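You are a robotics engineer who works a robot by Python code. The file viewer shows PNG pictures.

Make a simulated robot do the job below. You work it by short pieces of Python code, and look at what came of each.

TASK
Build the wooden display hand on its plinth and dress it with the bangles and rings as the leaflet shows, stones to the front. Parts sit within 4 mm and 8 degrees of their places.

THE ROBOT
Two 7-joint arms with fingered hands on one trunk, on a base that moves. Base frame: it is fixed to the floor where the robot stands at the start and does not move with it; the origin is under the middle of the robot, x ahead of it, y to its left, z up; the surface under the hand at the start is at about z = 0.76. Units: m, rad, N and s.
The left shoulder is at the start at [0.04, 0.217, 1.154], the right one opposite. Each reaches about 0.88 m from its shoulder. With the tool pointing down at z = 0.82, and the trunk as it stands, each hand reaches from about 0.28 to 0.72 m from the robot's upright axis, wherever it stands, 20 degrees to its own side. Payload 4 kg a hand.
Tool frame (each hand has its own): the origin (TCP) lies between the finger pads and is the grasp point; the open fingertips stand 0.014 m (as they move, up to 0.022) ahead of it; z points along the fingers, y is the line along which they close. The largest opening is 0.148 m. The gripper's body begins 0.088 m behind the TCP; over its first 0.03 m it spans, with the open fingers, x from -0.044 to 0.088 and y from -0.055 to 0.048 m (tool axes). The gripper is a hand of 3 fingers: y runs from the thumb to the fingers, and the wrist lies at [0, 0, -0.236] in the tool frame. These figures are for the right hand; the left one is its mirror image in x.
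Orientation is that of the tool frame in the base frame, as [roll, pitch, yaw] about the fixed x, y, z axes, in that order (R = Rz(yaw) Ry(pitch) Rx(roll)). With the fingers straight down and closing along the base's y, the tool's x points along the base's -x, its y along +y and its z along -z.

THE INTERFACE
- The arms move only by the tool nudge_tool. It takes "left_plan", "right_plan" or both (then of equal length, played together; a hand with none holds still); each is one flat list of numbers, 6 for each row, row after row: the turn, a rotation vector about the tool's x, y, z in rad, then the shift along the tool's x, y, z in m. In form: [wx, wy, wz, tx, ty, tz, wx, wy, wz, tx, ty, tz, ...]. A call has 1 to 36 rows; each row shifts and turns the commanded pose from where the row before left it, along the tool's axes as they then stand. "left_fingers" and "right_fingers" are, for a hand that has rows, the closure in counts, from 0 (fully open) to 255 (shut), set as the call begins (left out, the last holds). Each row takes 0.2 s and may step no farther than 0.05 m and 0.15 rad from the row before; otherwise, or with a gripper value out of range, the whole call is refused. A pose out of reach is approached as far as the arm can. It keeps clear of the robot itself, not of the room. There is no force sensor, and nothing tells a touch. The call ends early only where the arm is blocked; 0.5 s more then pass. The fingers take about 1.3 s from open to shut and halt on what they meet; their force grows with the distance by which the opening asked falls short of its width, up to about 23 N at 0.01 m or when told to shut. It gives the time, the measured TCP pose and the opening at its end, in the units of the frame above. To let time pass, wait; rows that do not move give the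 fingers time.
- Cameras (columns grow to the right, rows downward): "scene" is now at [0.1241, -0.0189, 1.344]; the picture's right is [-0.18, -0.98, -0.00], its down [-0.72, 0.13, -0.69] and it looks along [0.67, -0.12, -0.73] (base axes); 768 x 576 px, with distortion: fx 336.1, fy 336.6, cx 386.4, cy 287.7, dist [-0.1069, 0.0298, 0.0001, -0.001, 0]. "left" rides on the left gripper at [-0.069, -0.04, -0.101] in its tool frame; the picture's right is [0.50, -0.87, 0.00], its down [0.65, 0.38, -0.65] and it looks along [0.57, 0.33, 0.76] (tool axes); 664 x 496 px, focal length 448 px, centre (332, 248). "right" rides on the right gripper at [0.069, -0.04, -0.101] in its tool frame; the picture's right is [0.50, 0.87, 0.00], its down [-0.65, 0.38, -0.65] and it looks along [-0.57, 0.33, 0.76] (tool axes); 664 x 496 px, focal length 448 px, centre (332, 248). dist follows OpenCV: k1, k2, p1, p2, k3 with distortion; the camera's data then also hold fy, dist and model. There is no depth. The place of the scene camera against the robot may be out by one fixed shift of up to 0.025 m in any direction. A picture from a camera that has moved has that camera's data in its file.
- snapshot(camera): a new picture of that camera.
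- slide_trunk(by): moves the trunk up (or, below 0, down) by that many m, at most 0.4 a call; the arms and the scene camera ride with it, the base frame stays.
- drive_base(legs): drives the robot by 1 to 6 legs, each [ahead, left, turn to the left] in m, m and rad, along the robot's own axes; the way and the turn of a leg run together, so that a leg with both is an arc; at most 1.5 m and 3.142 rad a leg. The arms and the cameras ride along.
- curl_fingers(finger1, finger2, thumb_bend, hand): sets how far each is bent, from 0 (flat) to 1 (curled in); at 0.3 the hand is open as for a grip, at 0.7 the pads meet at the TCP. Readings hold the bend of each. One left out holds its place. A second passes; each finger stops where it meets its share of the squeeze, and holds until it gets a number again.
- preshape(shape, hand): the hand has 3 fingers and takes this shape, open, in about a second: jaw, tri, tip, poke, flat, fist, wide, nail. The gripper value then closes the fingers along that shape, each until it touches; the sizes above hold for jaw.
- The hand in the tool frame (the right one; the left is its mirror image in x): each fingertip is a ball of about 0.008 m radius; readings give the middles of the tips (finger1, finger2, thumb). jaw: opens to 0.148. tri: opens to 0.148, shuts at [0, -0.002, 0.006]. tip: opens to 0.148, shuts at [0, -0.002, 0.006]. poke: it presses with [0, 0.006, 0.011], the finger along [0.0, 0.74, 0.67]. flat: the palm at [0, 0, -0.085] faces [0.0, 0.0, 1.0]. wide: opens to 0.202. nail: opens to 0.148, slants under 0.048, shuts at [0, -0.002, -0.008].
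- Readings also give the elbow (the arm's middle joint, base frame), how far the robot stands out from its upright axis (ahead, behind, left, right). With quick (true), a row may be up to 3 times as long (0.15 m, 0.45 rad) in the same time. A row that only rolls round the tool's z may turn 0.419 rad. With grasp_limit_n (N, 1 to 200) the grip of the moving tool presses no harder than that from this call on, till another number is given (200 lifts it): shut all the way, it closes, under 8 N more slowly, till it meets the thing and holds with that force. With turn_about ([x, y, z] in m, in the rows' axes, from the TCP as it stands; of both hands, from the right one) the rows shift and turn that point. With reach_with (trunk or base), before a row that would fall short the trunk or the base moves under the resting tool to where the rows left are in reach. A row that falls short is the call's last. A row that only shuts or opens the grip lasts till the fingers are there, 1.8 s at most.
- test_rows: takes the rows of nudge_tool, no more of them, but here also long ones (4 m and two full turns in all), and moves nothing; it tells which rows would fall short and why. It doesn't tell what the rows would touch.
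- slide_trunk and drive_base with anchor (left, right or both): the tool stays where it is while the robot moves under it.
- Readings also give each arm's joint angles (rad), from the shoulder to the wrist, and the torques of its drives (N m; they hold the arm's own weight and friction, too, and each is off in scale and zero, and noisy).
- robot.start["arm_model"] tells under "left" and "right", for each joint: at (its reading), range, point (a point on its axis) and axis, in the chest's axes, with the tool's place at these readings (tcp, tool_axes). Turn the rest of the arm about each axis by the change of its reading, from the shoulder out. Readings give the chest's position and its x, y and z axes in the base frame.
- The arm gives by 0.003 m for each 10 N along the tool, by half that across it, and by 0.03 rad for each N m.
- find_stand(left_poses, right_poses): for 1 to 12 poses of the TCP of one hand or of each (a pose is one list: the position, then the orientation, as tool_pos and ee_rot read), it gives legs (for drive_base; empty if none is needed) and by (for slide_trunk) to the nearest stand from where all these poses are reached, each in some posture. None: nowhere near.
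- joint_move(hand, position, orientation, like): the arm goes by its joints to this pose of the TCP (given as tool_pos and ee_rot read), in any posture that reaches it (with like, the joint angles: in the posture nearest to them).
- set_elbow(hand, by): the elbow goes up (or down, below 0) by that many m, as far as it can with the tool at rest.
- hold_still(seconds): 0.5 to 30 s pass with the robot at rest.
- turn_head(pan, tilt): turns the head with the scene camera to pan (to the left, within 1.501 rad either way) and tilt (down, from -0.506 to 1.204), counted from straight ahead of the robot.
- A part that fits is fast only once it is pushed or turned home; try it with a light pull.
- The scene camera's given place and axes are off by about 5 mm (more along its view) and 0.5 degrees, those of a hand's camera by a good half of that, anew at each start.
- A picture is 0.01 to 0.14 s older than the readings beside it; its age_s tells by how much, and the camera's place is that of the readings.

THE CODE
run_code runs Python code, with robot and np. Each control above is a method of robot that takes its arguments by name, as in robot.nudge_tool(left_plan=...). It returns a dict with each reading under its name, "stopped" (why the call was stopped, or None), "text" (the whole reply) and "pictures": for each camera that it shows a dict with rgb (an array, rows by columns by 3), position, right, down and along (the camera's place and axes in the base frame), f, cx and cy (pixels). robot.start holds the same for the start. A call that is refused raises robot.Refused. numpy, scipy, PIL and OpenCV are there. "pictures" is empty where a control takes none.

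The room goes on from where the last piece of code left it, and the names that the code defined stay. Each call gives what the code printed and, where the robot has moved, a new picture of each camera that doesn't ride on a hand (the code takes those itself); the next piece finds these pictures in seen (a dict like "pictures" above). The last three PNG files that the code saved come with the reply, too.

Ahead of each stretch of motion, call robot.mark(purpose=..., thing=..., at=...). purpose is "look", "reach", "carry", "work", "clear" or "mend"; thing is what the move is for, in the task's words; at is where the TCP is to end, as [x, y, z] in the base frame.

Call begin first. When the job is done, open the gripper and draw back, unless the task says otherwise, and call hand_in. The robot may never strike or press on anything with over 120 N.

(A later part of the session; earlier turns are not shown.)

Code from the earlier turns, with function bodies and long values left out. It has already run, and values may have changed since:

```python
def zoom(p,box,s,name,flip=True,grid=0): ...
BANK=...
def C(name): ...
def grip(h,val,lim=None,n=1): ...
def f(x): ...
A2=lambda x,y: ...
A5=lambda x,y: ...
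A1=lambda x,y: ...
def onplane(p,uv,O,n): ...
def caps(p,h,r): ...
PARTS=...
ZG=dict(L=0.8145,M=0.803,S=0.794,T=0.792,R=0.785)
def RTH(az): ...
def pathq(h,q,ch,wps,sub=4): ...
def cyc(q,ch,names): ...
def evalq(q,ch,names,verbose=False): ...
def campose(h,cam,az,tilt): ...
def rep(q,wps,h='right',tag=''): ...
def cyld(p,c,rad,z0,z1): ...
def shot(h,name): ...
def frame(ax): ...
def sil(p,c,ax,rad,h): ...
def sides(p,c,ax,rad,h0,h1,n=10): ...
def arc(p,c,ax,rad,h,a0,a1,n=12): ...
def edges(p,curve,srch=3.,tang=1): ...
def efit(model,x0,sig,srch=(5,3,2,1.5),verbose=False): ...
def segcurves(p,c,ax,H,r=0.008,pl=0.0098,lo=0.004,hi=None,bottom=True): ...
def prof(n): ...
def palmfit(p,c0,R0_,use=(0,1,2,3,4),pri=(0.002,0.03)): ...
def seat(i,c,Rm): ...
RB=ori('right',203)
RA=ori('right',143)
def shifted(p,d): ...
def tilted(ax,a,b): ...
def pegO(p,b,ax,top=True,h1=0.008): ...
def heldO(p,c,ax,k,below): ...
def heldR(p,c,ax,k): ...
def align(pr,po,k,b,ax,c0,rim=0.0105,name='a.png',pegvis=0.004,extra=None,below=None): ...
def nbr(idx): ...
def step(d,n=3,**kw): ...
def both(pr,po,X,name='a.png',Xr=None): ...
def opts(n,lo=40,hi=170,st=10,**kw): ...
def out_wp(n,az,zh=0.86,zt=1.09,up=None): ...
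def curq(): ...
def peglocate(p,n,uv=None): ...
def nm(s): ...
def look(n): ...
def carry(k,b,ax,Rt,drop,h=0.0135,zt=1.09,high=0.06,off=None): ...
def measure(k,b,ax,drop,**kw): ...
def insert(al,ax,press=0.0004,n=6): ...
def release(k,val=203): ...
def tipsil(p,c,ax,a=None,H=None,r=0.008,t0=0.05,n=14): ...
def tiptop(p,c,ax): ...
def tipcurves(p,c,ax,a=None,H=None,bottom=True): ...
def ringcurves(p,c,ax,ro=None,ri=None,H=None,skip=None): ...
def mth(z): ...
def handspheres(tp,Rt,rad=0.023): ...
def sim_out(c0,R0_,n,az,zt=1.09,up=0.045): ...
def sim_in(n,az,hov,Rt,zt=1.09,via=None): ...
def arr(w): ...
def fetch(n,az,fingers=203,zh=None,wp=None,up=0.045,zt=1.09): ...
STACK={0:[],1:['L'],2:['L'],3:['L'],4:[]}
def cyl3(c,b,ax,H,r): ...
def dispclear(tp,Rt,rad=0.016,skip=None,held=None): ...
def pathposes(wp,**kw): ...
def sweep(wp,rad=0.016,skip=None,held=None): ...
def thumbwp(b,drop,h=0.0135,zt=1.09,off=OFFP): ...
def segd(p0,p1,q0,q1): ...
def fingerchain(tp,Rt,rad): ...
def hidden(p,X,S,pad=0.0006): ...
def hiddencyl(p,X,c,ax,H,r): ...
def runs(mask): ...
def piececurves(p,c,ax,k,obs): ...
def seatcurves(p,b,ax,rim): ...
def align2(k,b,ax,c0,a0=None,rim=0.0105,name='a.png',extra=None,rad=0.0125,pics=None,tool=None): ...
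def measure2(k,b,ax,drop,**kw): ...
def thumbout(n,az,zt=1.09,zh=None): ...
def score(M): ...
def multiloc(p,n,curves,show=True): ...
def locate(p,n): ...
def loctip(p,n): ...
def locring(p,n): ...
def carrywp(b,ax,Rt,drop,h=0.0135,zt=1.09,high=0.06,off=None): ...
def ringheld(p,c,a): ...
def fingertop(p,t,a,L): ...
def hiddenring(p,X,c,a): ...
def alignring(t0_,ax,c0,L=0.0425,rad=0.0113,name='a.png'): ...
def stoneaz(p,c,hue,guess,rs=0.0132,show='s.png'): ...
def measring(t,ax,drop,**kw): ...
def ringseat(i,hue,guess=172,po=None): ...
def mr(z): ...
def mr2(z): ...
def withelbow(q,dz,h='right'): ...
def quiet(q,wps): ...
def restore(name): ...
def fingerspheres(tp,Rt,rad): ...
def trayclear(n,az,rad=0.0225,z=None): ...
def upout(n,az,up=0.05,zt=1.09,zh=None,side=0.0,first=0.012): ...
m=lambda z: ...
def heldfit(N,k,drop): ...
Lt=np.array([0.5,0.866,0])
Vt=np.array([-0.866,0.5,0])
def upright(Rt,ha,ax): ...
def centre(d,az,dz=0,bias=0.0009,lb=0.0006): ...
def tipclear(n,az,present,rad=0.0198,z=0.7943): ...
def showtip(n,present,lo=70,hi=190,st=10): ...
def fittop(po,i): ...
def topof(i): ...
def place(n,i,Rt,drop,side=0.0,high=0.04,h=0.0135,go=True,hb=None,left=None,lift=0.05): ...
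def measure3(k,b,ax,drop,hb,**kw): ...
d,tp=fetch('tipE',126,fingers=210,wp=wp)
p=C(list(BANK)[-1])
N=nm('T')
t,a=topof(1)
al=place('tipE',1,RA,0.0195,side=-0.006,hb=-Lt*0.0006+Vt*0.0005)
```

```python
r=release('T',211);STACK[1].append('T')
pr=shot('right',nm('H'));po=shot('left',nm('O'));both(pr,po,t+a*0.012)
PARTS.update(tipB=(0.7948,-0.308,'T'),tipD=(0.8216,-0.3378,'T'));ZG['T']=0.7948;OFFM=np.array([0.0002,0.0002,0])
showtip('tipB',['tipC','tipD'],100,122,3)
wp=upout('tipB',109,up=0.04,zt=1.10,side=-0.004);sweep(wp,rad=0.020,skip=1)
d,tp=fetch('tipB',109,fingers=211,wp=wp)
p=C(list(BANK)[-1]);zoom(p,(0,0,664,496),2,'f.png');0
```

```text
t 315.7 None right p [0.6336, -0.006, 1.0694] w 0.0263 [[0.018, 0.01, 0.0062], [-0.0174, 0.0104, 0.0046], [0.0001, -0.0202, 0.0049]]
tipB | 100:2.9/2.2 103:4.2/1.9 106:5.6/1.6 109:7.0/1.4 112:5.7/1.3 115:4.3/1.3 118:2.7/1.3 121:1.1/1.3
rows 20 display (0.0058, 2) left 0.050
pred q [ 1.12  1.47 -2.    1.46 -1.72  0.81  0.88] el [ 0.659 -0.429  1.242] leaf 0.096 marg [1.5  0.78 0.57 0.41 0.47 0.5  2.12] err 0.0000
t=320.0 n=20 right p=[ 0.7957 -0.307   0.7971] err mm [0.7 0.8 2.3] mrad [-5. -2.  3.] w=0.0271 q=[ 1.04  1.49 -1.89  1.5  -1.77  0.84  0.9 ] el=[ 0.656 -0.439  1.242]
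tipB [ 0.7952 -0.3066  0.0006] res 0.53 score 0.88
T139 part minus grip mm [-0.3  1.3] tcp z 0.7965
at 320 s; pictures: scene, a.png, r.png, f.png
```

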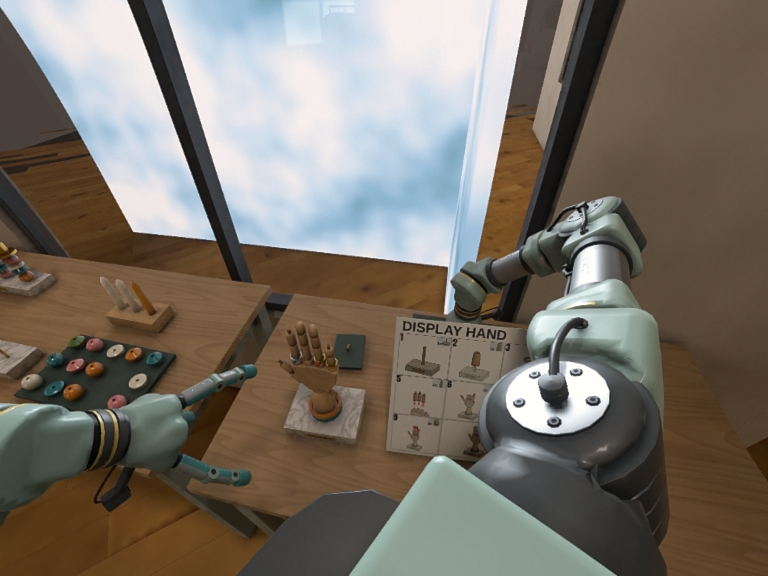

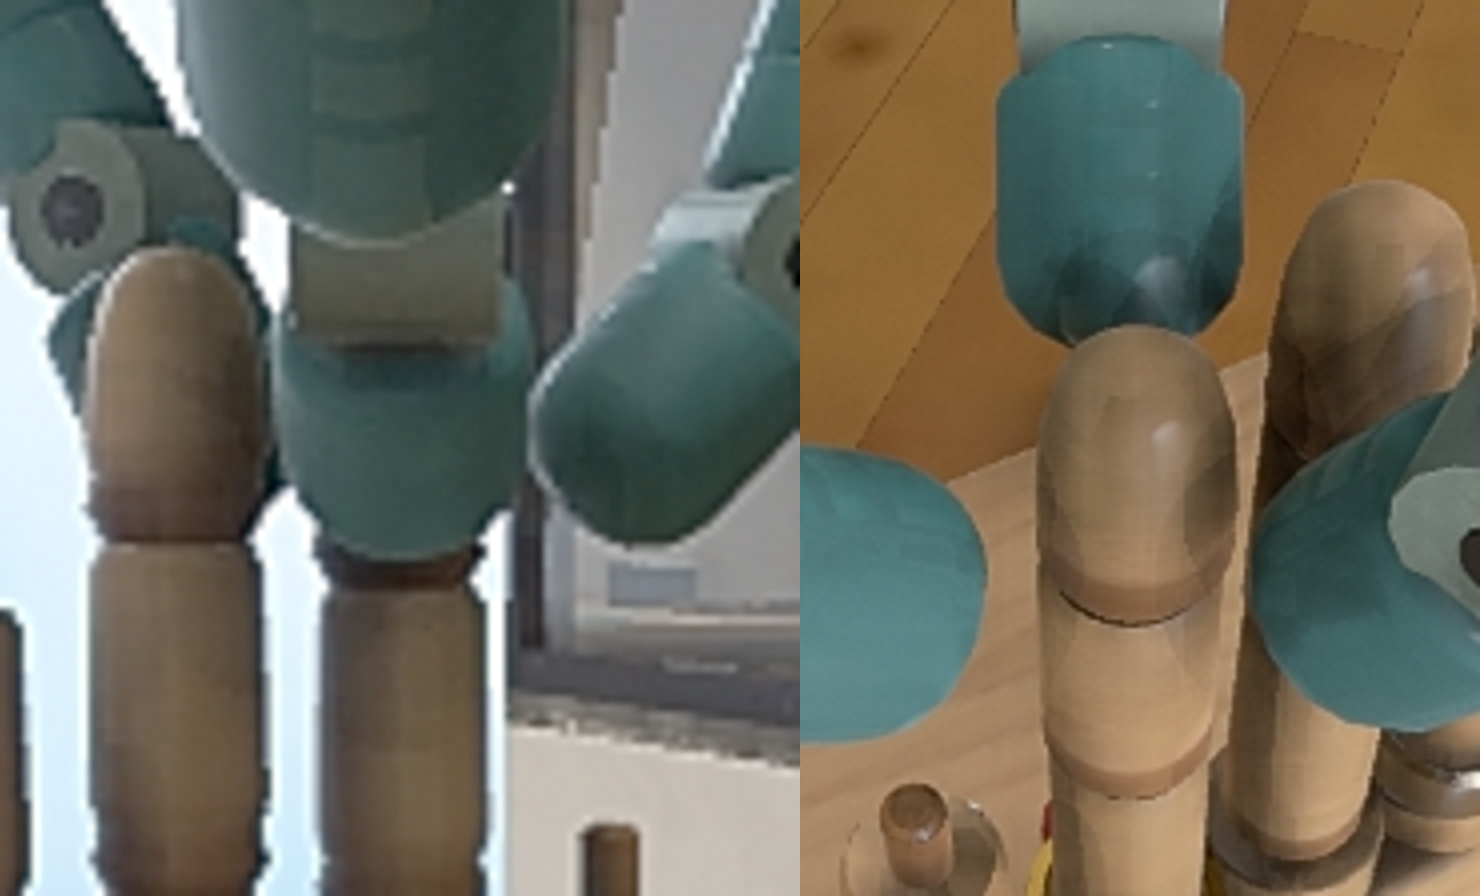

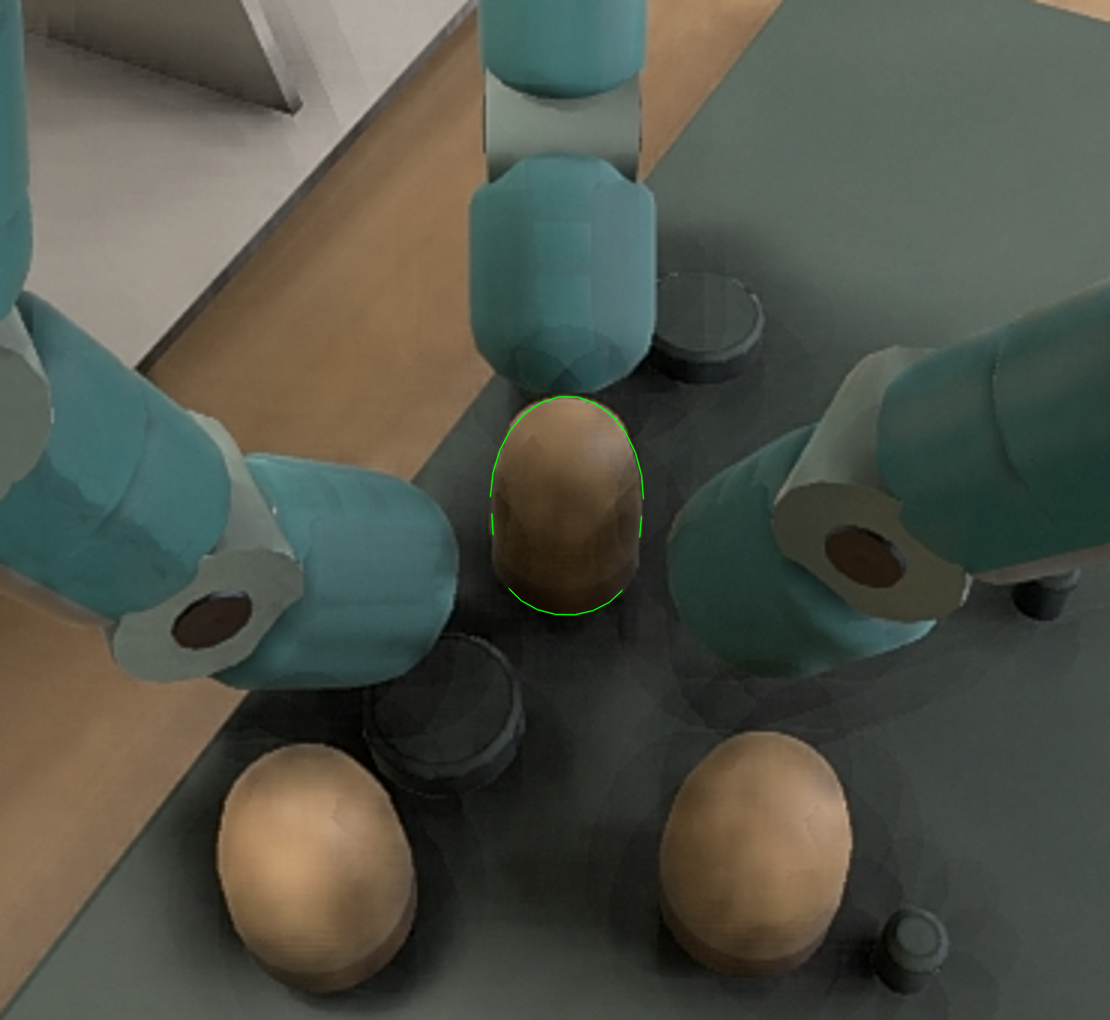

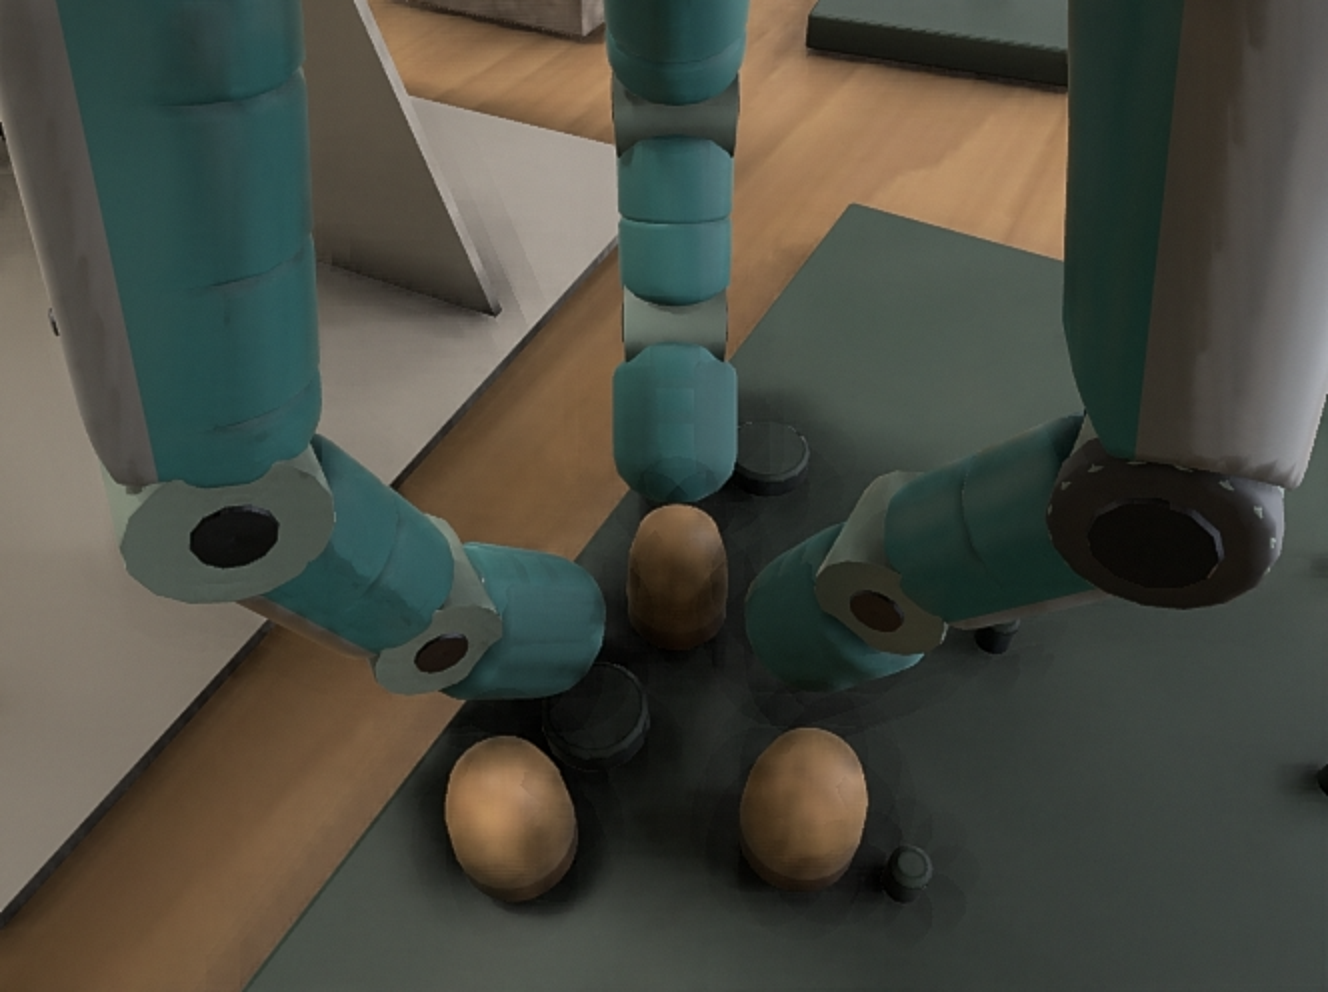

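```python
zb,_=loctip(p,'tipB')
for n in ['tipC','tipD']:
    z,_=loctip(p,n);PARTS[n]=(z[0]-0.0003*np.cos(np.radians(109)),z[1]-0.0008,'T')
r=step([0.0001,0.0002,-0.0014],n=1)
r=grip('right',255,8);N=nm('T');shot('right',N);hb,ha=heldfit(N,'T',0.0225)
place('tipB',3,RB,0.020,side=0.006,go=False)
```

```text
tipB [ 0.7952 -0.3066  0.0006] res 0.53 score 0.88
tipC [ 0.787  -0.35    0.0009] res 0.64 score 0.95
tipD [ 0.8223 -0.3365  0.0008] res 0.45 score 0.82
t=320.6 n=1 right p=[ 0.7963 -0.3089  0.7937] err mm [ 1.2 -1.3  0.3] mrad [-5. -2.  3.] w=0.0271 q=[ 1.03  1.49 -1.89  1.49 -1.77  0.83  0.9 ] el=[ 0.662 -0.436  1.244]
t 321.7 None right p [0.7964, -0.3089, 0.7938] w 0.0143 [[0.0126, 0.0053, 0.0051], [-0.0118, 0.0072, 0.0046], [0.0003, -0.0142, 0.0051]]
held bottom (tool) mm [-0.4  0.  21.1] tilt across 0.2 along -0.9 score 1.10
rows 23 display (0.0024, 2) left 0.060
pred q [ 1.41  0.91 -1.21  1.94 -2.42  2.3  -0.35] el [ 0.706 -0.223  1.249] leaf 0.096 marg [1.47 0.78 0.68 0.49 0.44 0.47 2.1 ] err 0.0000
seated clearance (0.002, 2) (0.0051, 2)
at 322 s; pictures: scene, r.png
```

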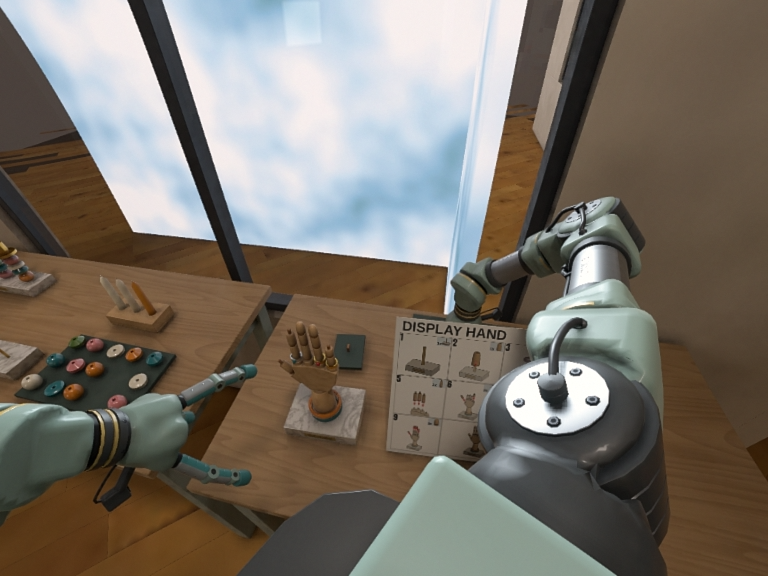

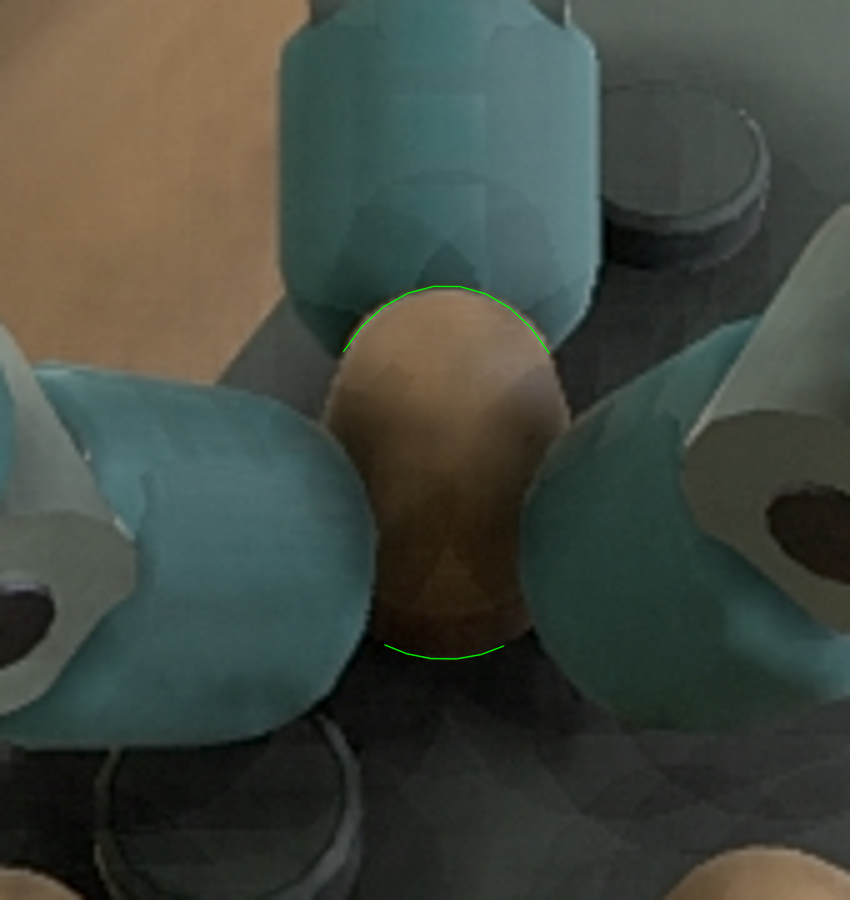

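```python
OFFP=np.array([-0.0005,-0.0003,0])
t,a=topof(3);al=place('tipB',3,RB,0.0198,side=0.007,high=0.05,hb=-Vt*0.0005)
```

```text
rows 23 display (0.0017, 2) left 0.059
pred q [ 1.4   0.9  -1.2   1.94 -2.43  2.31 -0.35] el [ 0.706 -0.222  1.247] leaf 0.096 marg [1.45 0.78 0.68 0.49 0.43 0.43 2.1 ] err 0.0000
seated clearance (0.0015, 2) (0.0046, 2)
t=326.7 n=23 right p=[0.6379 0.0408 1.081 ] err mm [ 0.4  1.1 -0.6] mrad [4. 7. 3.] w=0.0143 q=[ 1.44  0.93 -1.25  1.97 -2.37  2.24 -0.3 ] el=[ 0.706 -0.228  1.26 ]
offset mm [-1.45  0.58  0.01] bottom over seat 13.1 tilt deg [-0.1 -0.5 -0. ] seat shift [0.9 0.  0.2] cam [ 1.3 -0.6  2.5] res 0.31
drop 0.0194 cmd offset [1.  0.2 0.3]
at 327 s; pictures: scene, a.png
```

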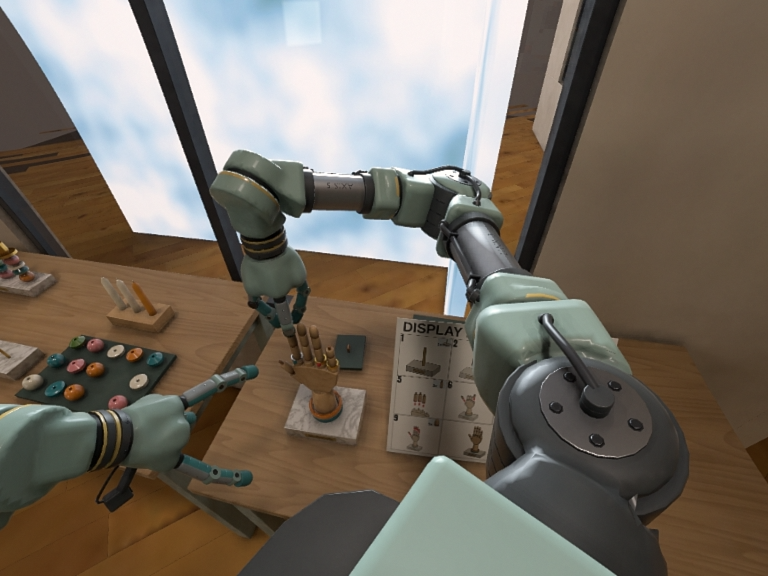

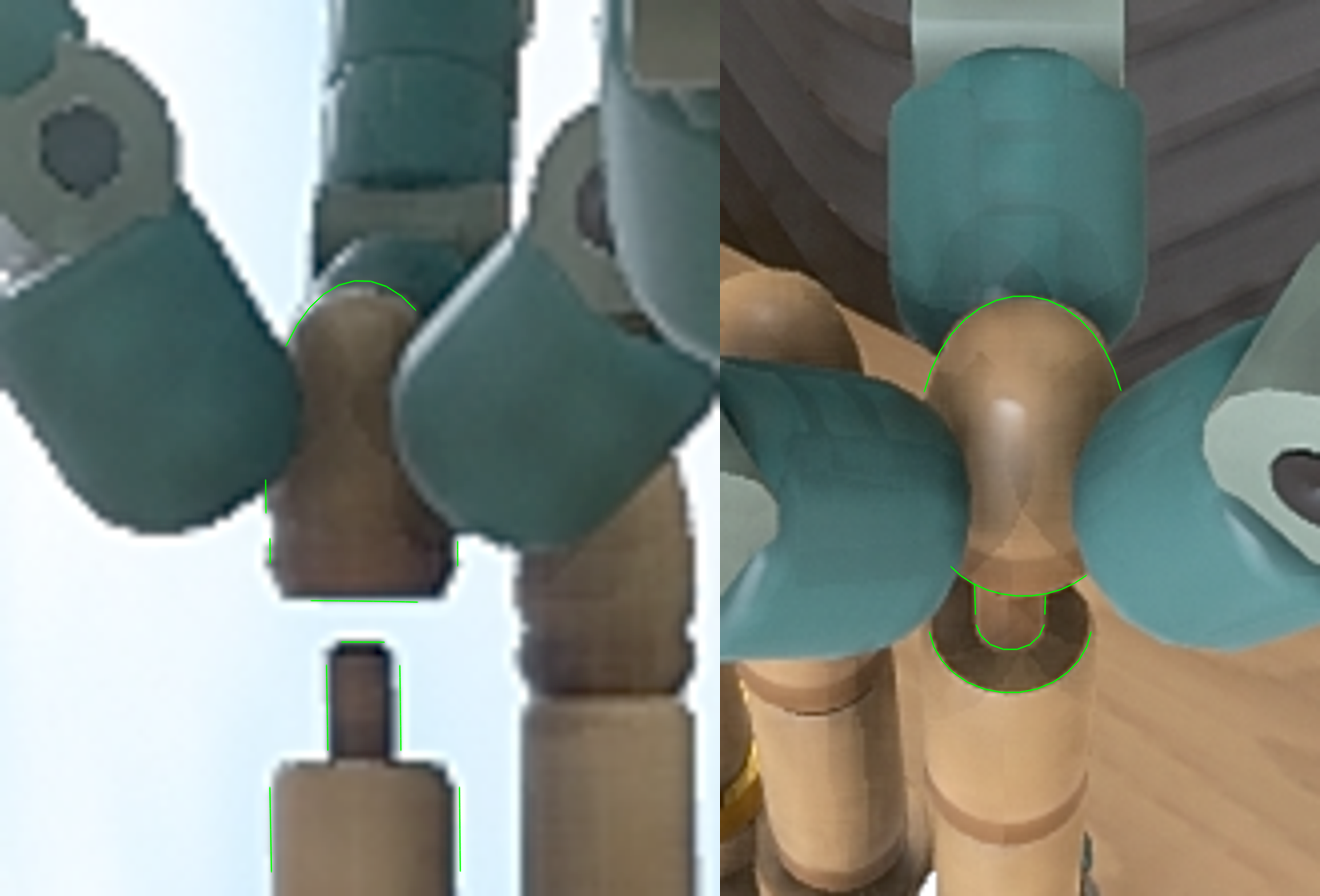

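```python
r=insert(al,a,press=0.0007)
```

```text
t=328.2 n=6 right p=[0.6398 0.039  1.0697] err mm [ 0.9 -0.3  1.9] mrad [6. 6. 1.] w=0.0143 q=[ 1.4   0.93 -1.25  1.97 -2.37  2.21 -0.29] el=[ 0.708 -0.23   1.252]
dtorque [-0.5  0.6 -0.8  0.3  0.   0.  -0. ]
at 328 s; pictures: scene, a.png
```

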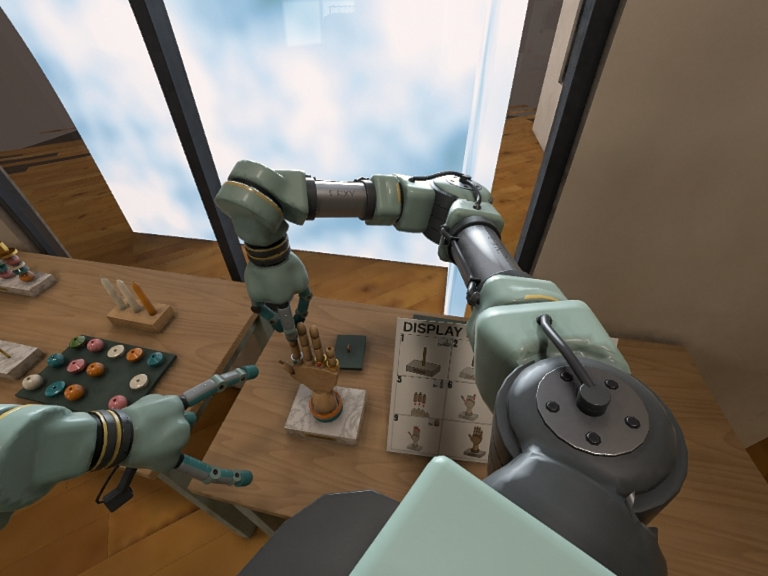

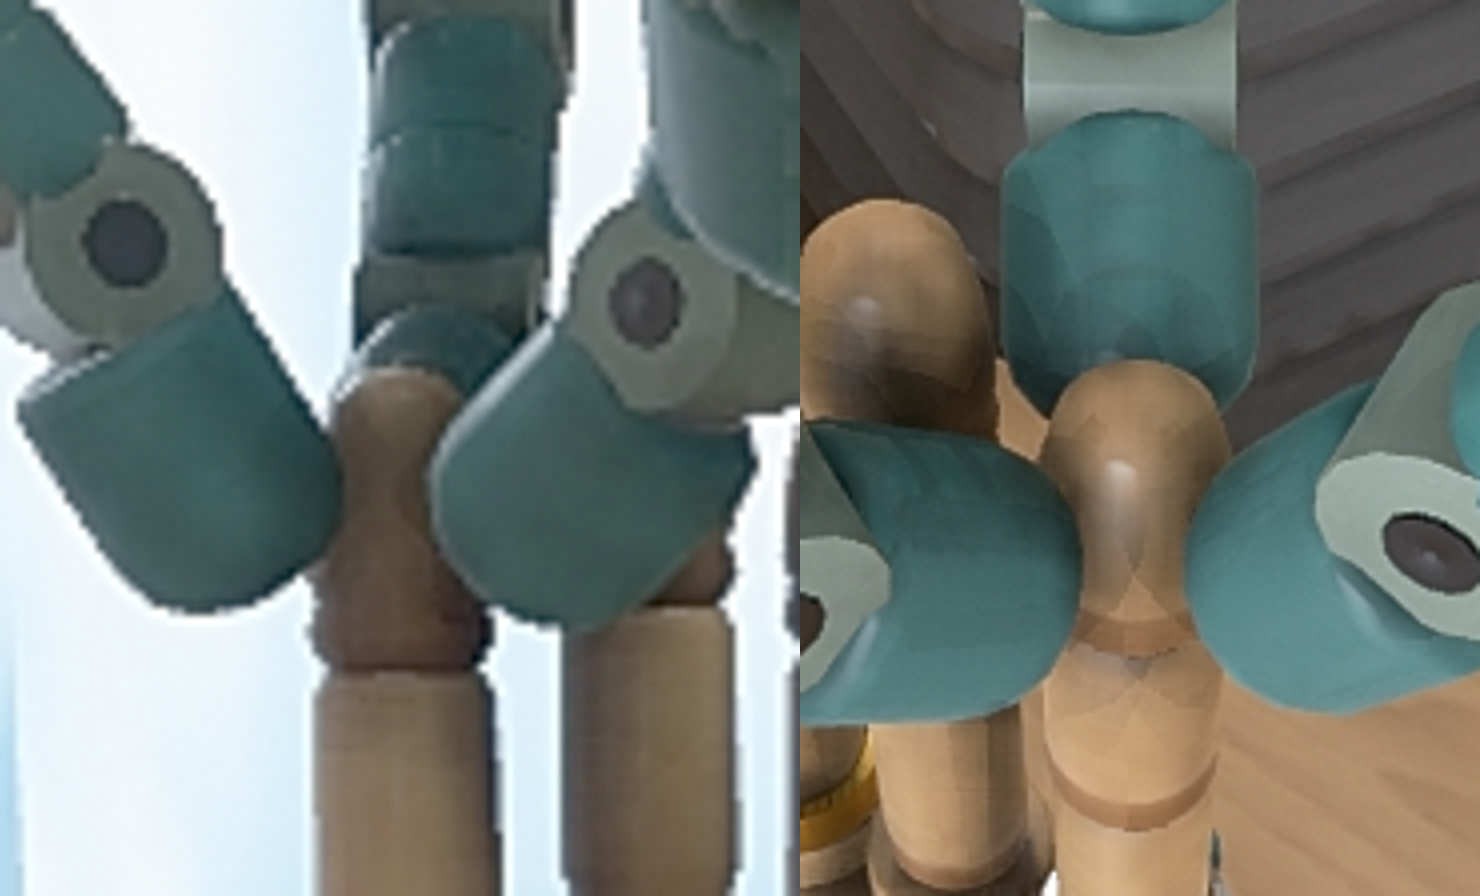

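```python
r=release('T',210);STACK[3].append('T')
pr=shot('right',nm('H'));po=shot('left',nm('O'));both(pr,po,t+a*0.012)
ZG['T']=0.7938;OFFM=np.array([-0.0004,0.0002,0]);print(PARTS['tipC'],PARTS['tipD']);showtip('tipC',['tipD'],70,110,5)
wp=upout('tipC',88,up=0.042,zt=1.10,side=0.004);sweep(wp,rad=0.0205,skip=3);q=rep(curq(),wp)
tt,aa=topof(0);q=rep(q,arr(sim_in('tipC',88,tt+aa*0.02,RA)),tag='place')
for az in (70,185): rep(q,arr(sim_out(tt+aa*0.02,RA,'tipD',az,up=0.06)),tag='D%d'%az)
```

```text
t 329.4 None right p [0.6392, 0.0394, 1.0683] w 0.0264 [[0.0177, 0.0099, 0.005], [-0.0178, 0.0097, 0.0063], [0.0002, -0.0205, 0.0062]]
(np.float64(0.7871191983772156), np.float64(-0.3507799802784588), 'T') (np.float64(0.8224327353702083), np.float64(-0.33729382266682156), 'T')
tipC | 70:10.5/1.3 75:12.6/1.3 80:14.4/1.3 85:13.4/1.3 90:11.4/1.3 95:9.3/1.3 100:7.2/1.3 105:5.2/1.3
rows 26 display (0.0052, 2) left 0.056
 q [ 1.33  1.53 -2.29  1.47 -1.63  0.72  1.18] el [ 0.651 -0.448  1.254] leaf 0.094 marg [1.43 0.68 0.28 0.47 0.49 0.53 1.83] err 0.0000
place q [ 1.32  1.1  -1.28  2.15 -2.34  2.08  0.84] el [ 0.704 -0.293  1.242] leaf 0.094 marg [1.5  0.68 0.28 0.34 0.52 0.64 1.83] err 0.0000
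D70 q [ 1.16  1.45 -2.08  1.31 -1.52  0.79  1.34] el [ 0.663 -0.426  1.241] leaf 0.116 marg [1.49 0.78 0.49 0.36 0.52 0.64 1.65] err 0.0000
D185 q [ 1.19  1.45 -2.12  1.31 -1.51  0.78 -0.67] el [ 0.663 -0.425  1.242] leaf 0.116 marg [1.47 0.78 0.45 0.36 0.52 0.64 2.  ] err 0.0000
at 329 s; pictures: scene, a.png
```

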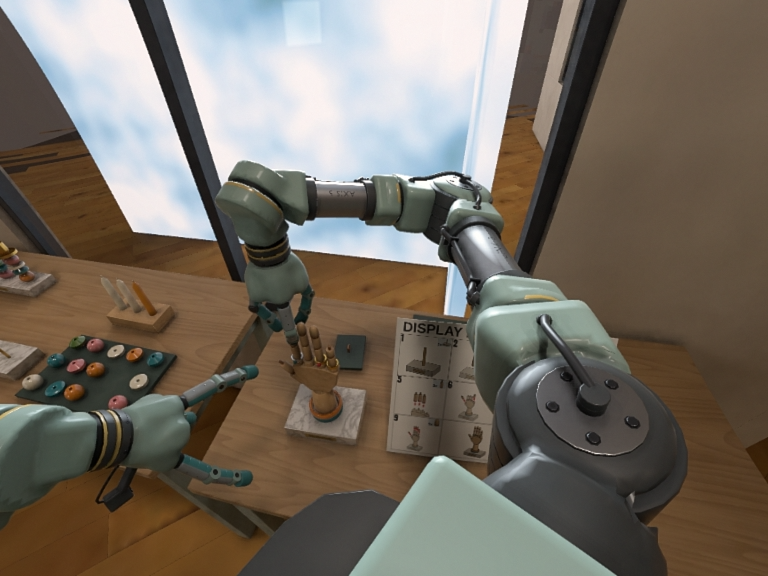

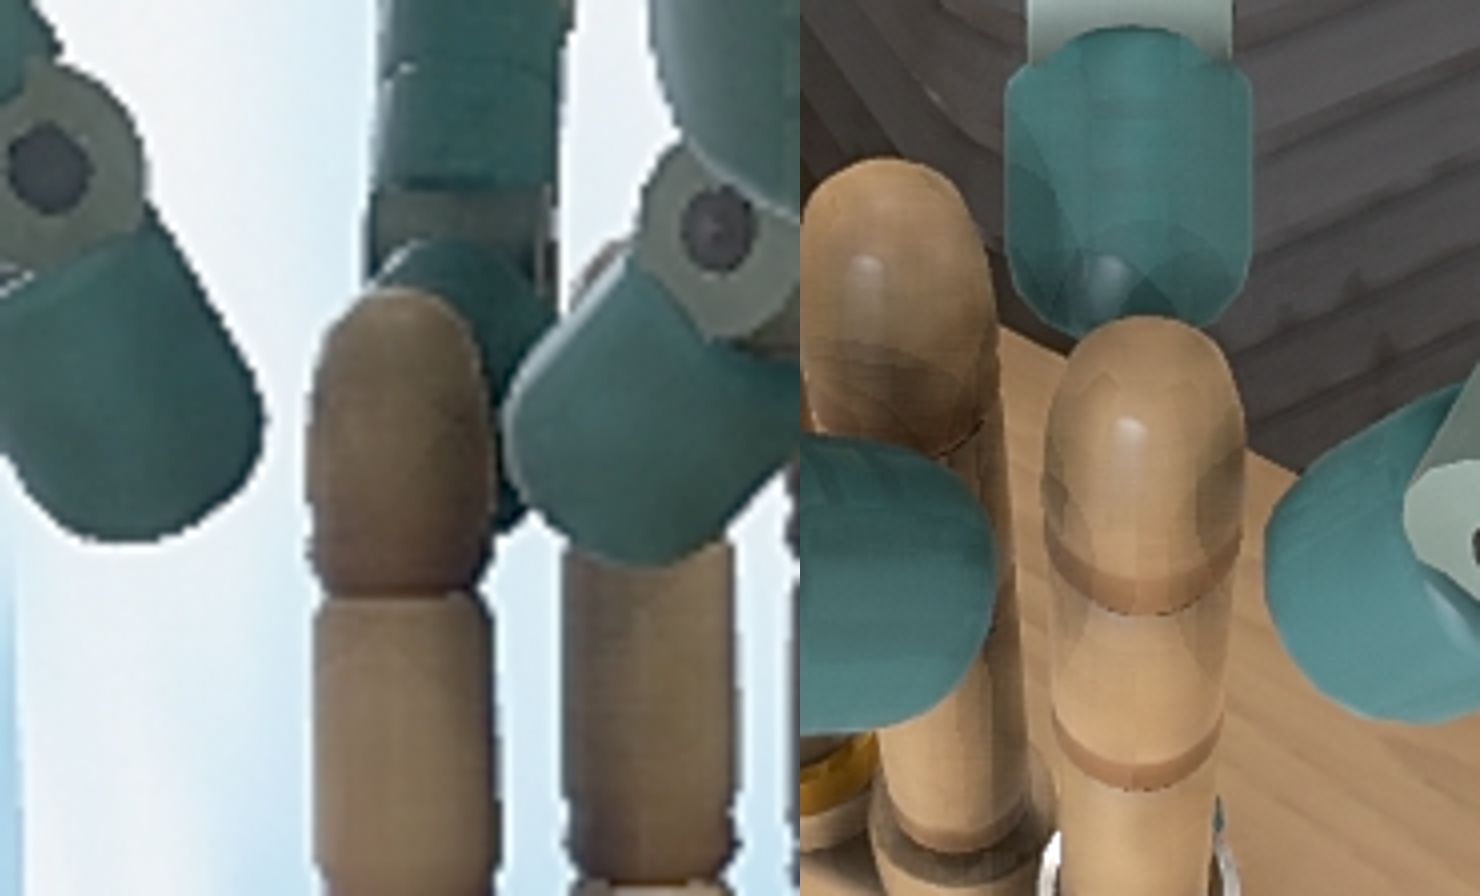

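```python
wp=upout('tipC',96,up=0.042,zt=1.10,side=0.004)
d,tp=fetch('tipC',96,fingers=210,wp=wp)
```

```text
pred q [ 1.34  1.53 -2.3   1.47 -1.63  0.72  1.04] el [ 0.651 -0.448  1.254] leaf 0.094 marg [1.43 0.68 0.26 0.47 0.49 0.53 1.96] err 0.0000
t=334.9 n=25 right p=[ 0.7872 -0.3494  0.7931] err mm [ 0.5  1.2 -0.7] mrad [ 2. -0.  0.] w=0.0251 q=[ 1.22  1.55 -2.15  1.49 -1.67  0.74  1.05] el=[ 0.646 -0.456  1.255]
tipC [ 0.787  -0.349   0.0003] res 0.38 score 1.02
T147 part minus grip mm [0.4 0.9] tcp z 0.7929
at 335 s; pictures: scene, r.png
```

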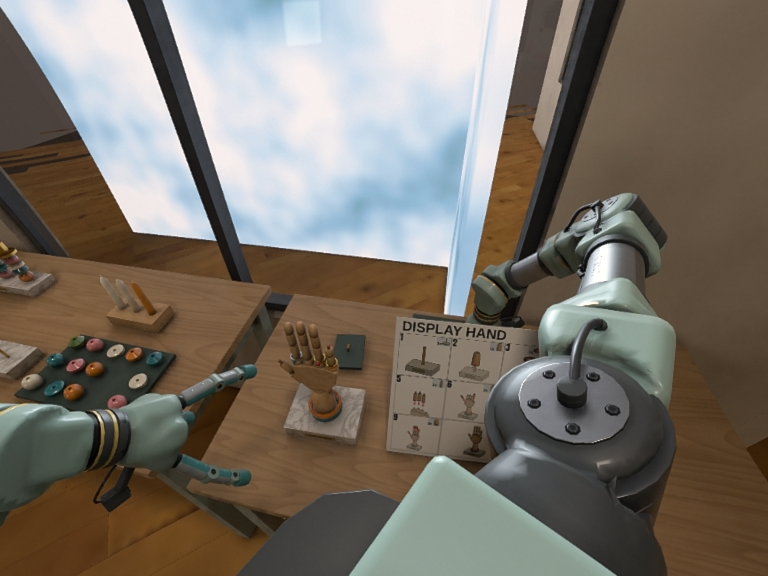

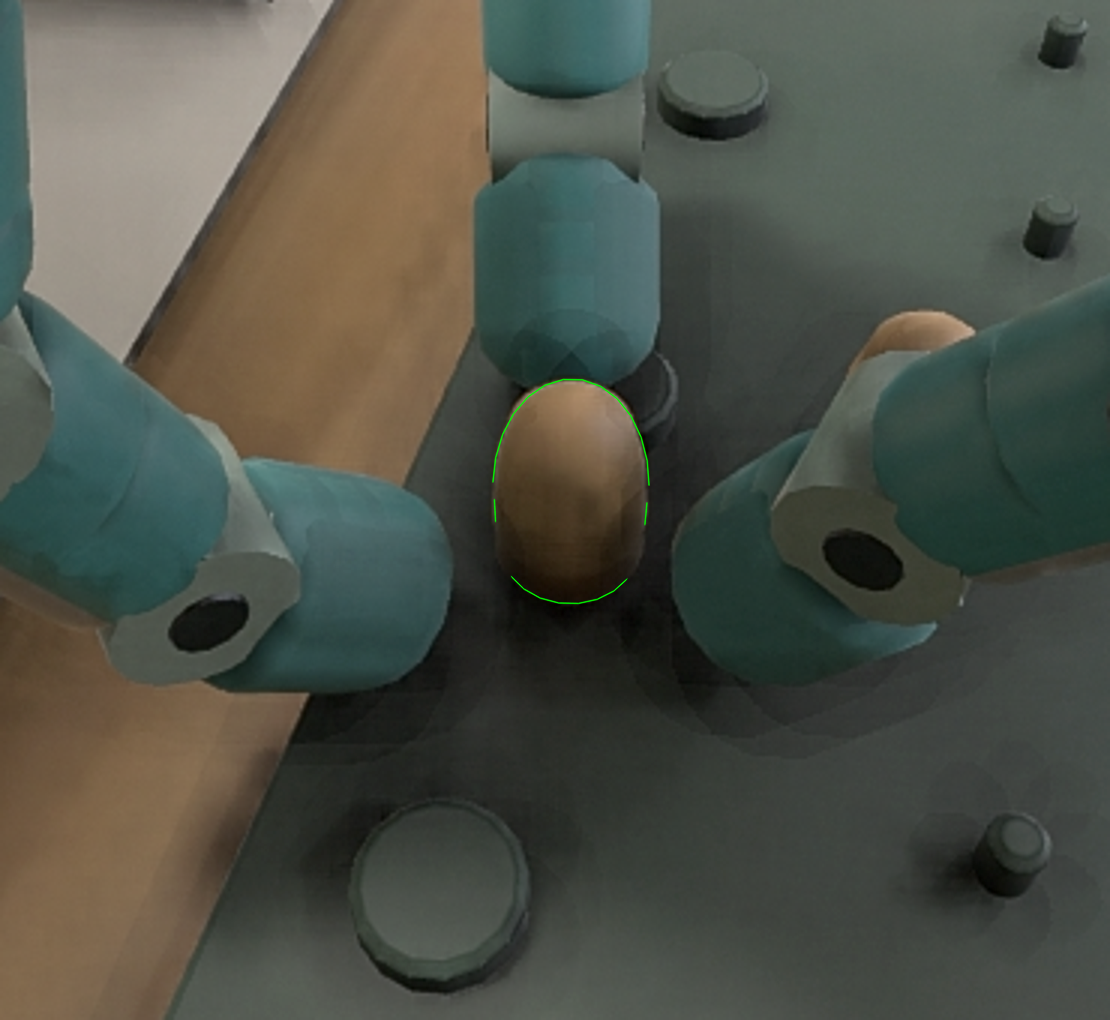

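```python
r=grip('right',255,8);N=nm('T');shot('right',N);hb,ha=heldfit(N,'T',0.0215)
OFFP=np.array([0.0,-0.0003,0])
place('tipC',0,RA,0.0188,side=-0.010,high=0.06,go=False)
```

```text
t 336.0 None right p [0.7866, -0.3504, 0.7925] w 0.0122 [[0.0113, 0.0062, 0.0054], [-0.0129, 0.0063, 0.005], [-0.0001, -0.0128, 0.0054]]
held bottom (tool) mm [-0.8  1.8 19.5] tilt across -0.2 along -1.2 score 1.26
rows 21 display (0.003, 1) left 0.052
pred q [ 1.24  1.08 -1.12  2.15 -2.42  2.23  0.76] el [ 0.703 -0.291  1.228] leaf 0.092 marg [1.58 0.68 0.42 0.33 0.45 0.49 1.96] err 0.0000
seated clearance (0.0017, 1) (0.0048, 1)
at 336 s; pictures: scene, r.png
```

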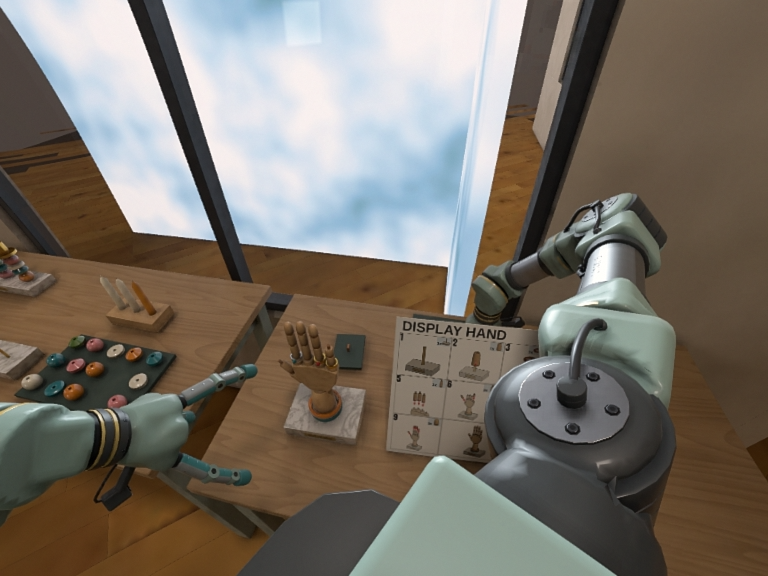

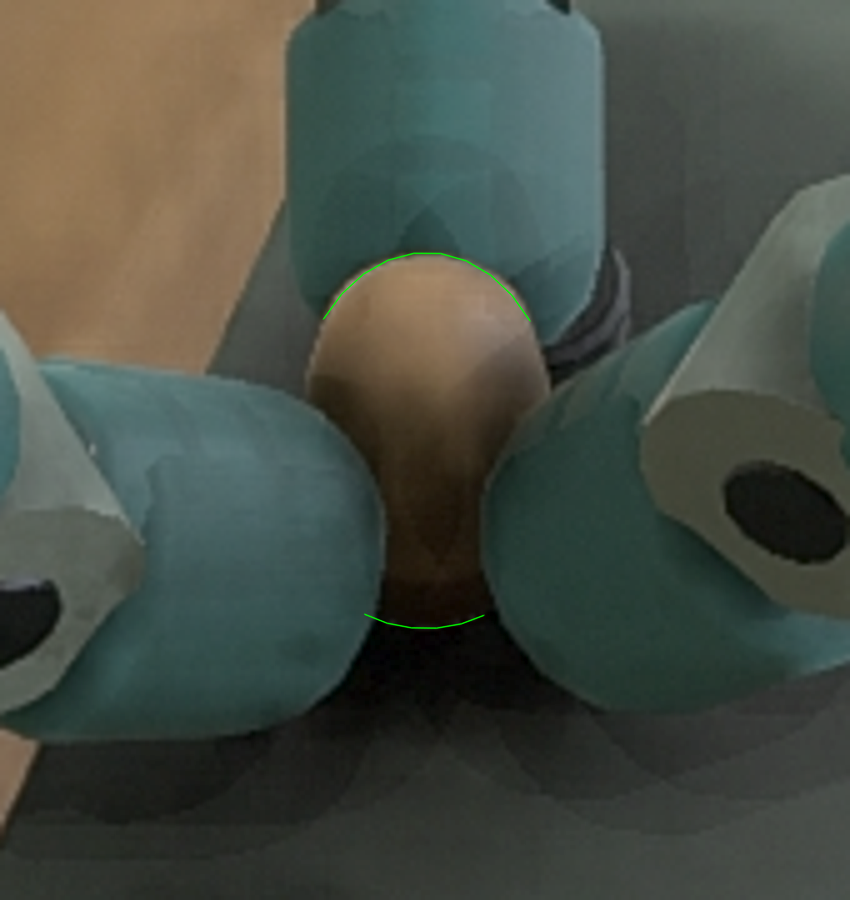

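```python
t,a=topof(0);al=place('tipC',0,RA,0.0183,side=-0.010,high=0.06,hb=Lt*0.0007+Vt*0.0006)
```

```text
rows 21 display (0.0024, 1) left 0.052
pred q [ 1.24  1.08 -1.12  2.15 -2.42  2.23  0.75] el [ 0.703 -0.291  1.228] leaf 0.092 marg [1.58 0.68 0.42 0.34 0.45 0.49 1.96] err 0.0000
seated clearance (0.0011, 1) (0.0042, 1)
t=340.6 n=21 right p=[ 0.6317 -0.0258  1.0507] err mm [1.2 1.6 1.8] mrad [3. 2. 2.] w=0.0118 q=[ 1.22  1.09 -1.1   2.17 -2.42  2.23  0.76] el=[ 0.702 -0.295  1.229]
offset mm [-1.17 -0.24  0.  ] bottom over seat 12.8 tilt deg [-1.2 -0.3 -0. ] seat shift [0.7 0.2 0.6] cam [ 0.6 -0.5  2.3] res 0.22
drop 0.0196 cmd offset [ 0.9 -1.5  0.7]
at 341 s; pictures: scene, a.png
```

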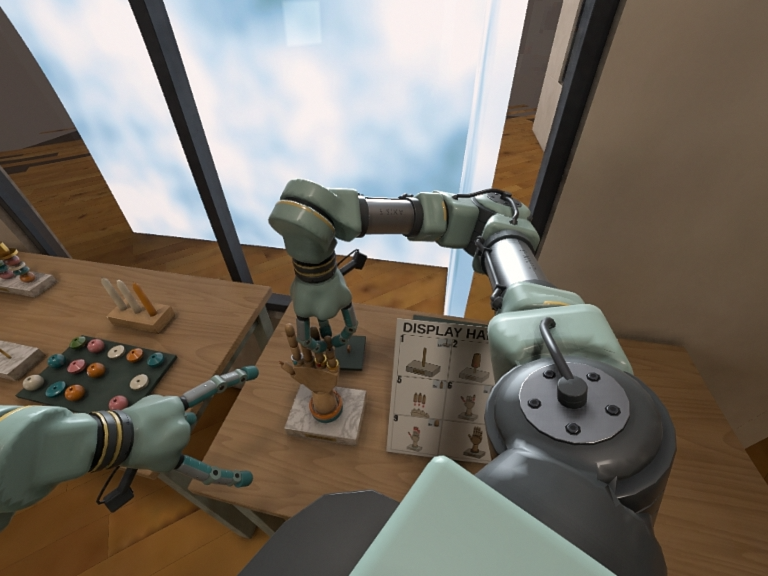

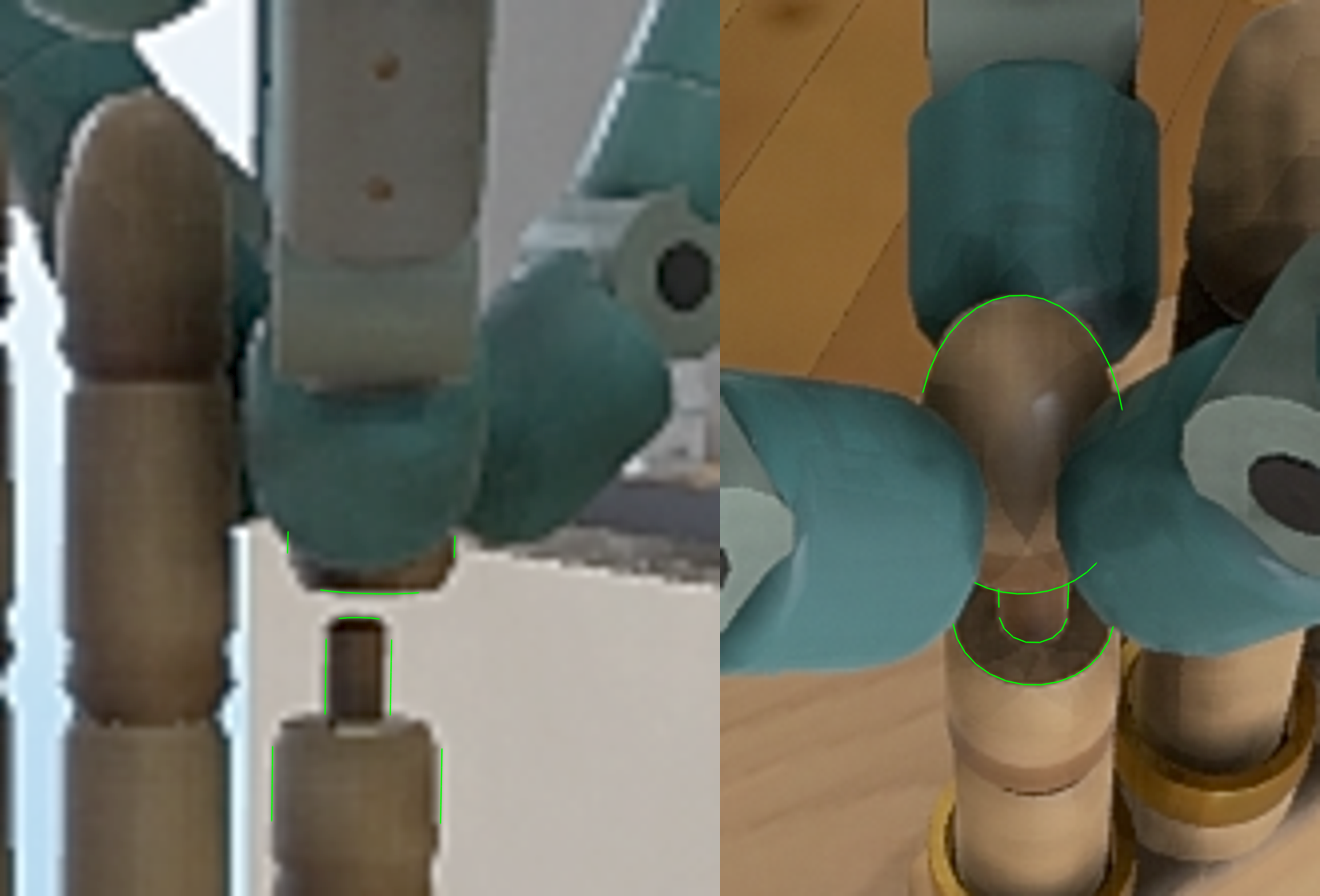

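```python
al['lat']=np.array([-0.0013,-0.0005,0]);r=insert(al,a,press=0.0007)
```

```text
t=342.0 n=6 right p=[ 0.6323 -0.0259  1.0369] err mm [0.5 0.8 1.4] mrad [6. 2. 2.] w=0.0119 q=[ 1.18  1.09 -1.1   2.17 -2.43  2.2   0.77] el=[ 0.702 -0.296  1.22 ]
dtorque [-1.1  0.3 -0.8  0.4  0.   0.  -0. ]
at 342 s; pictures: scene, a.png
```

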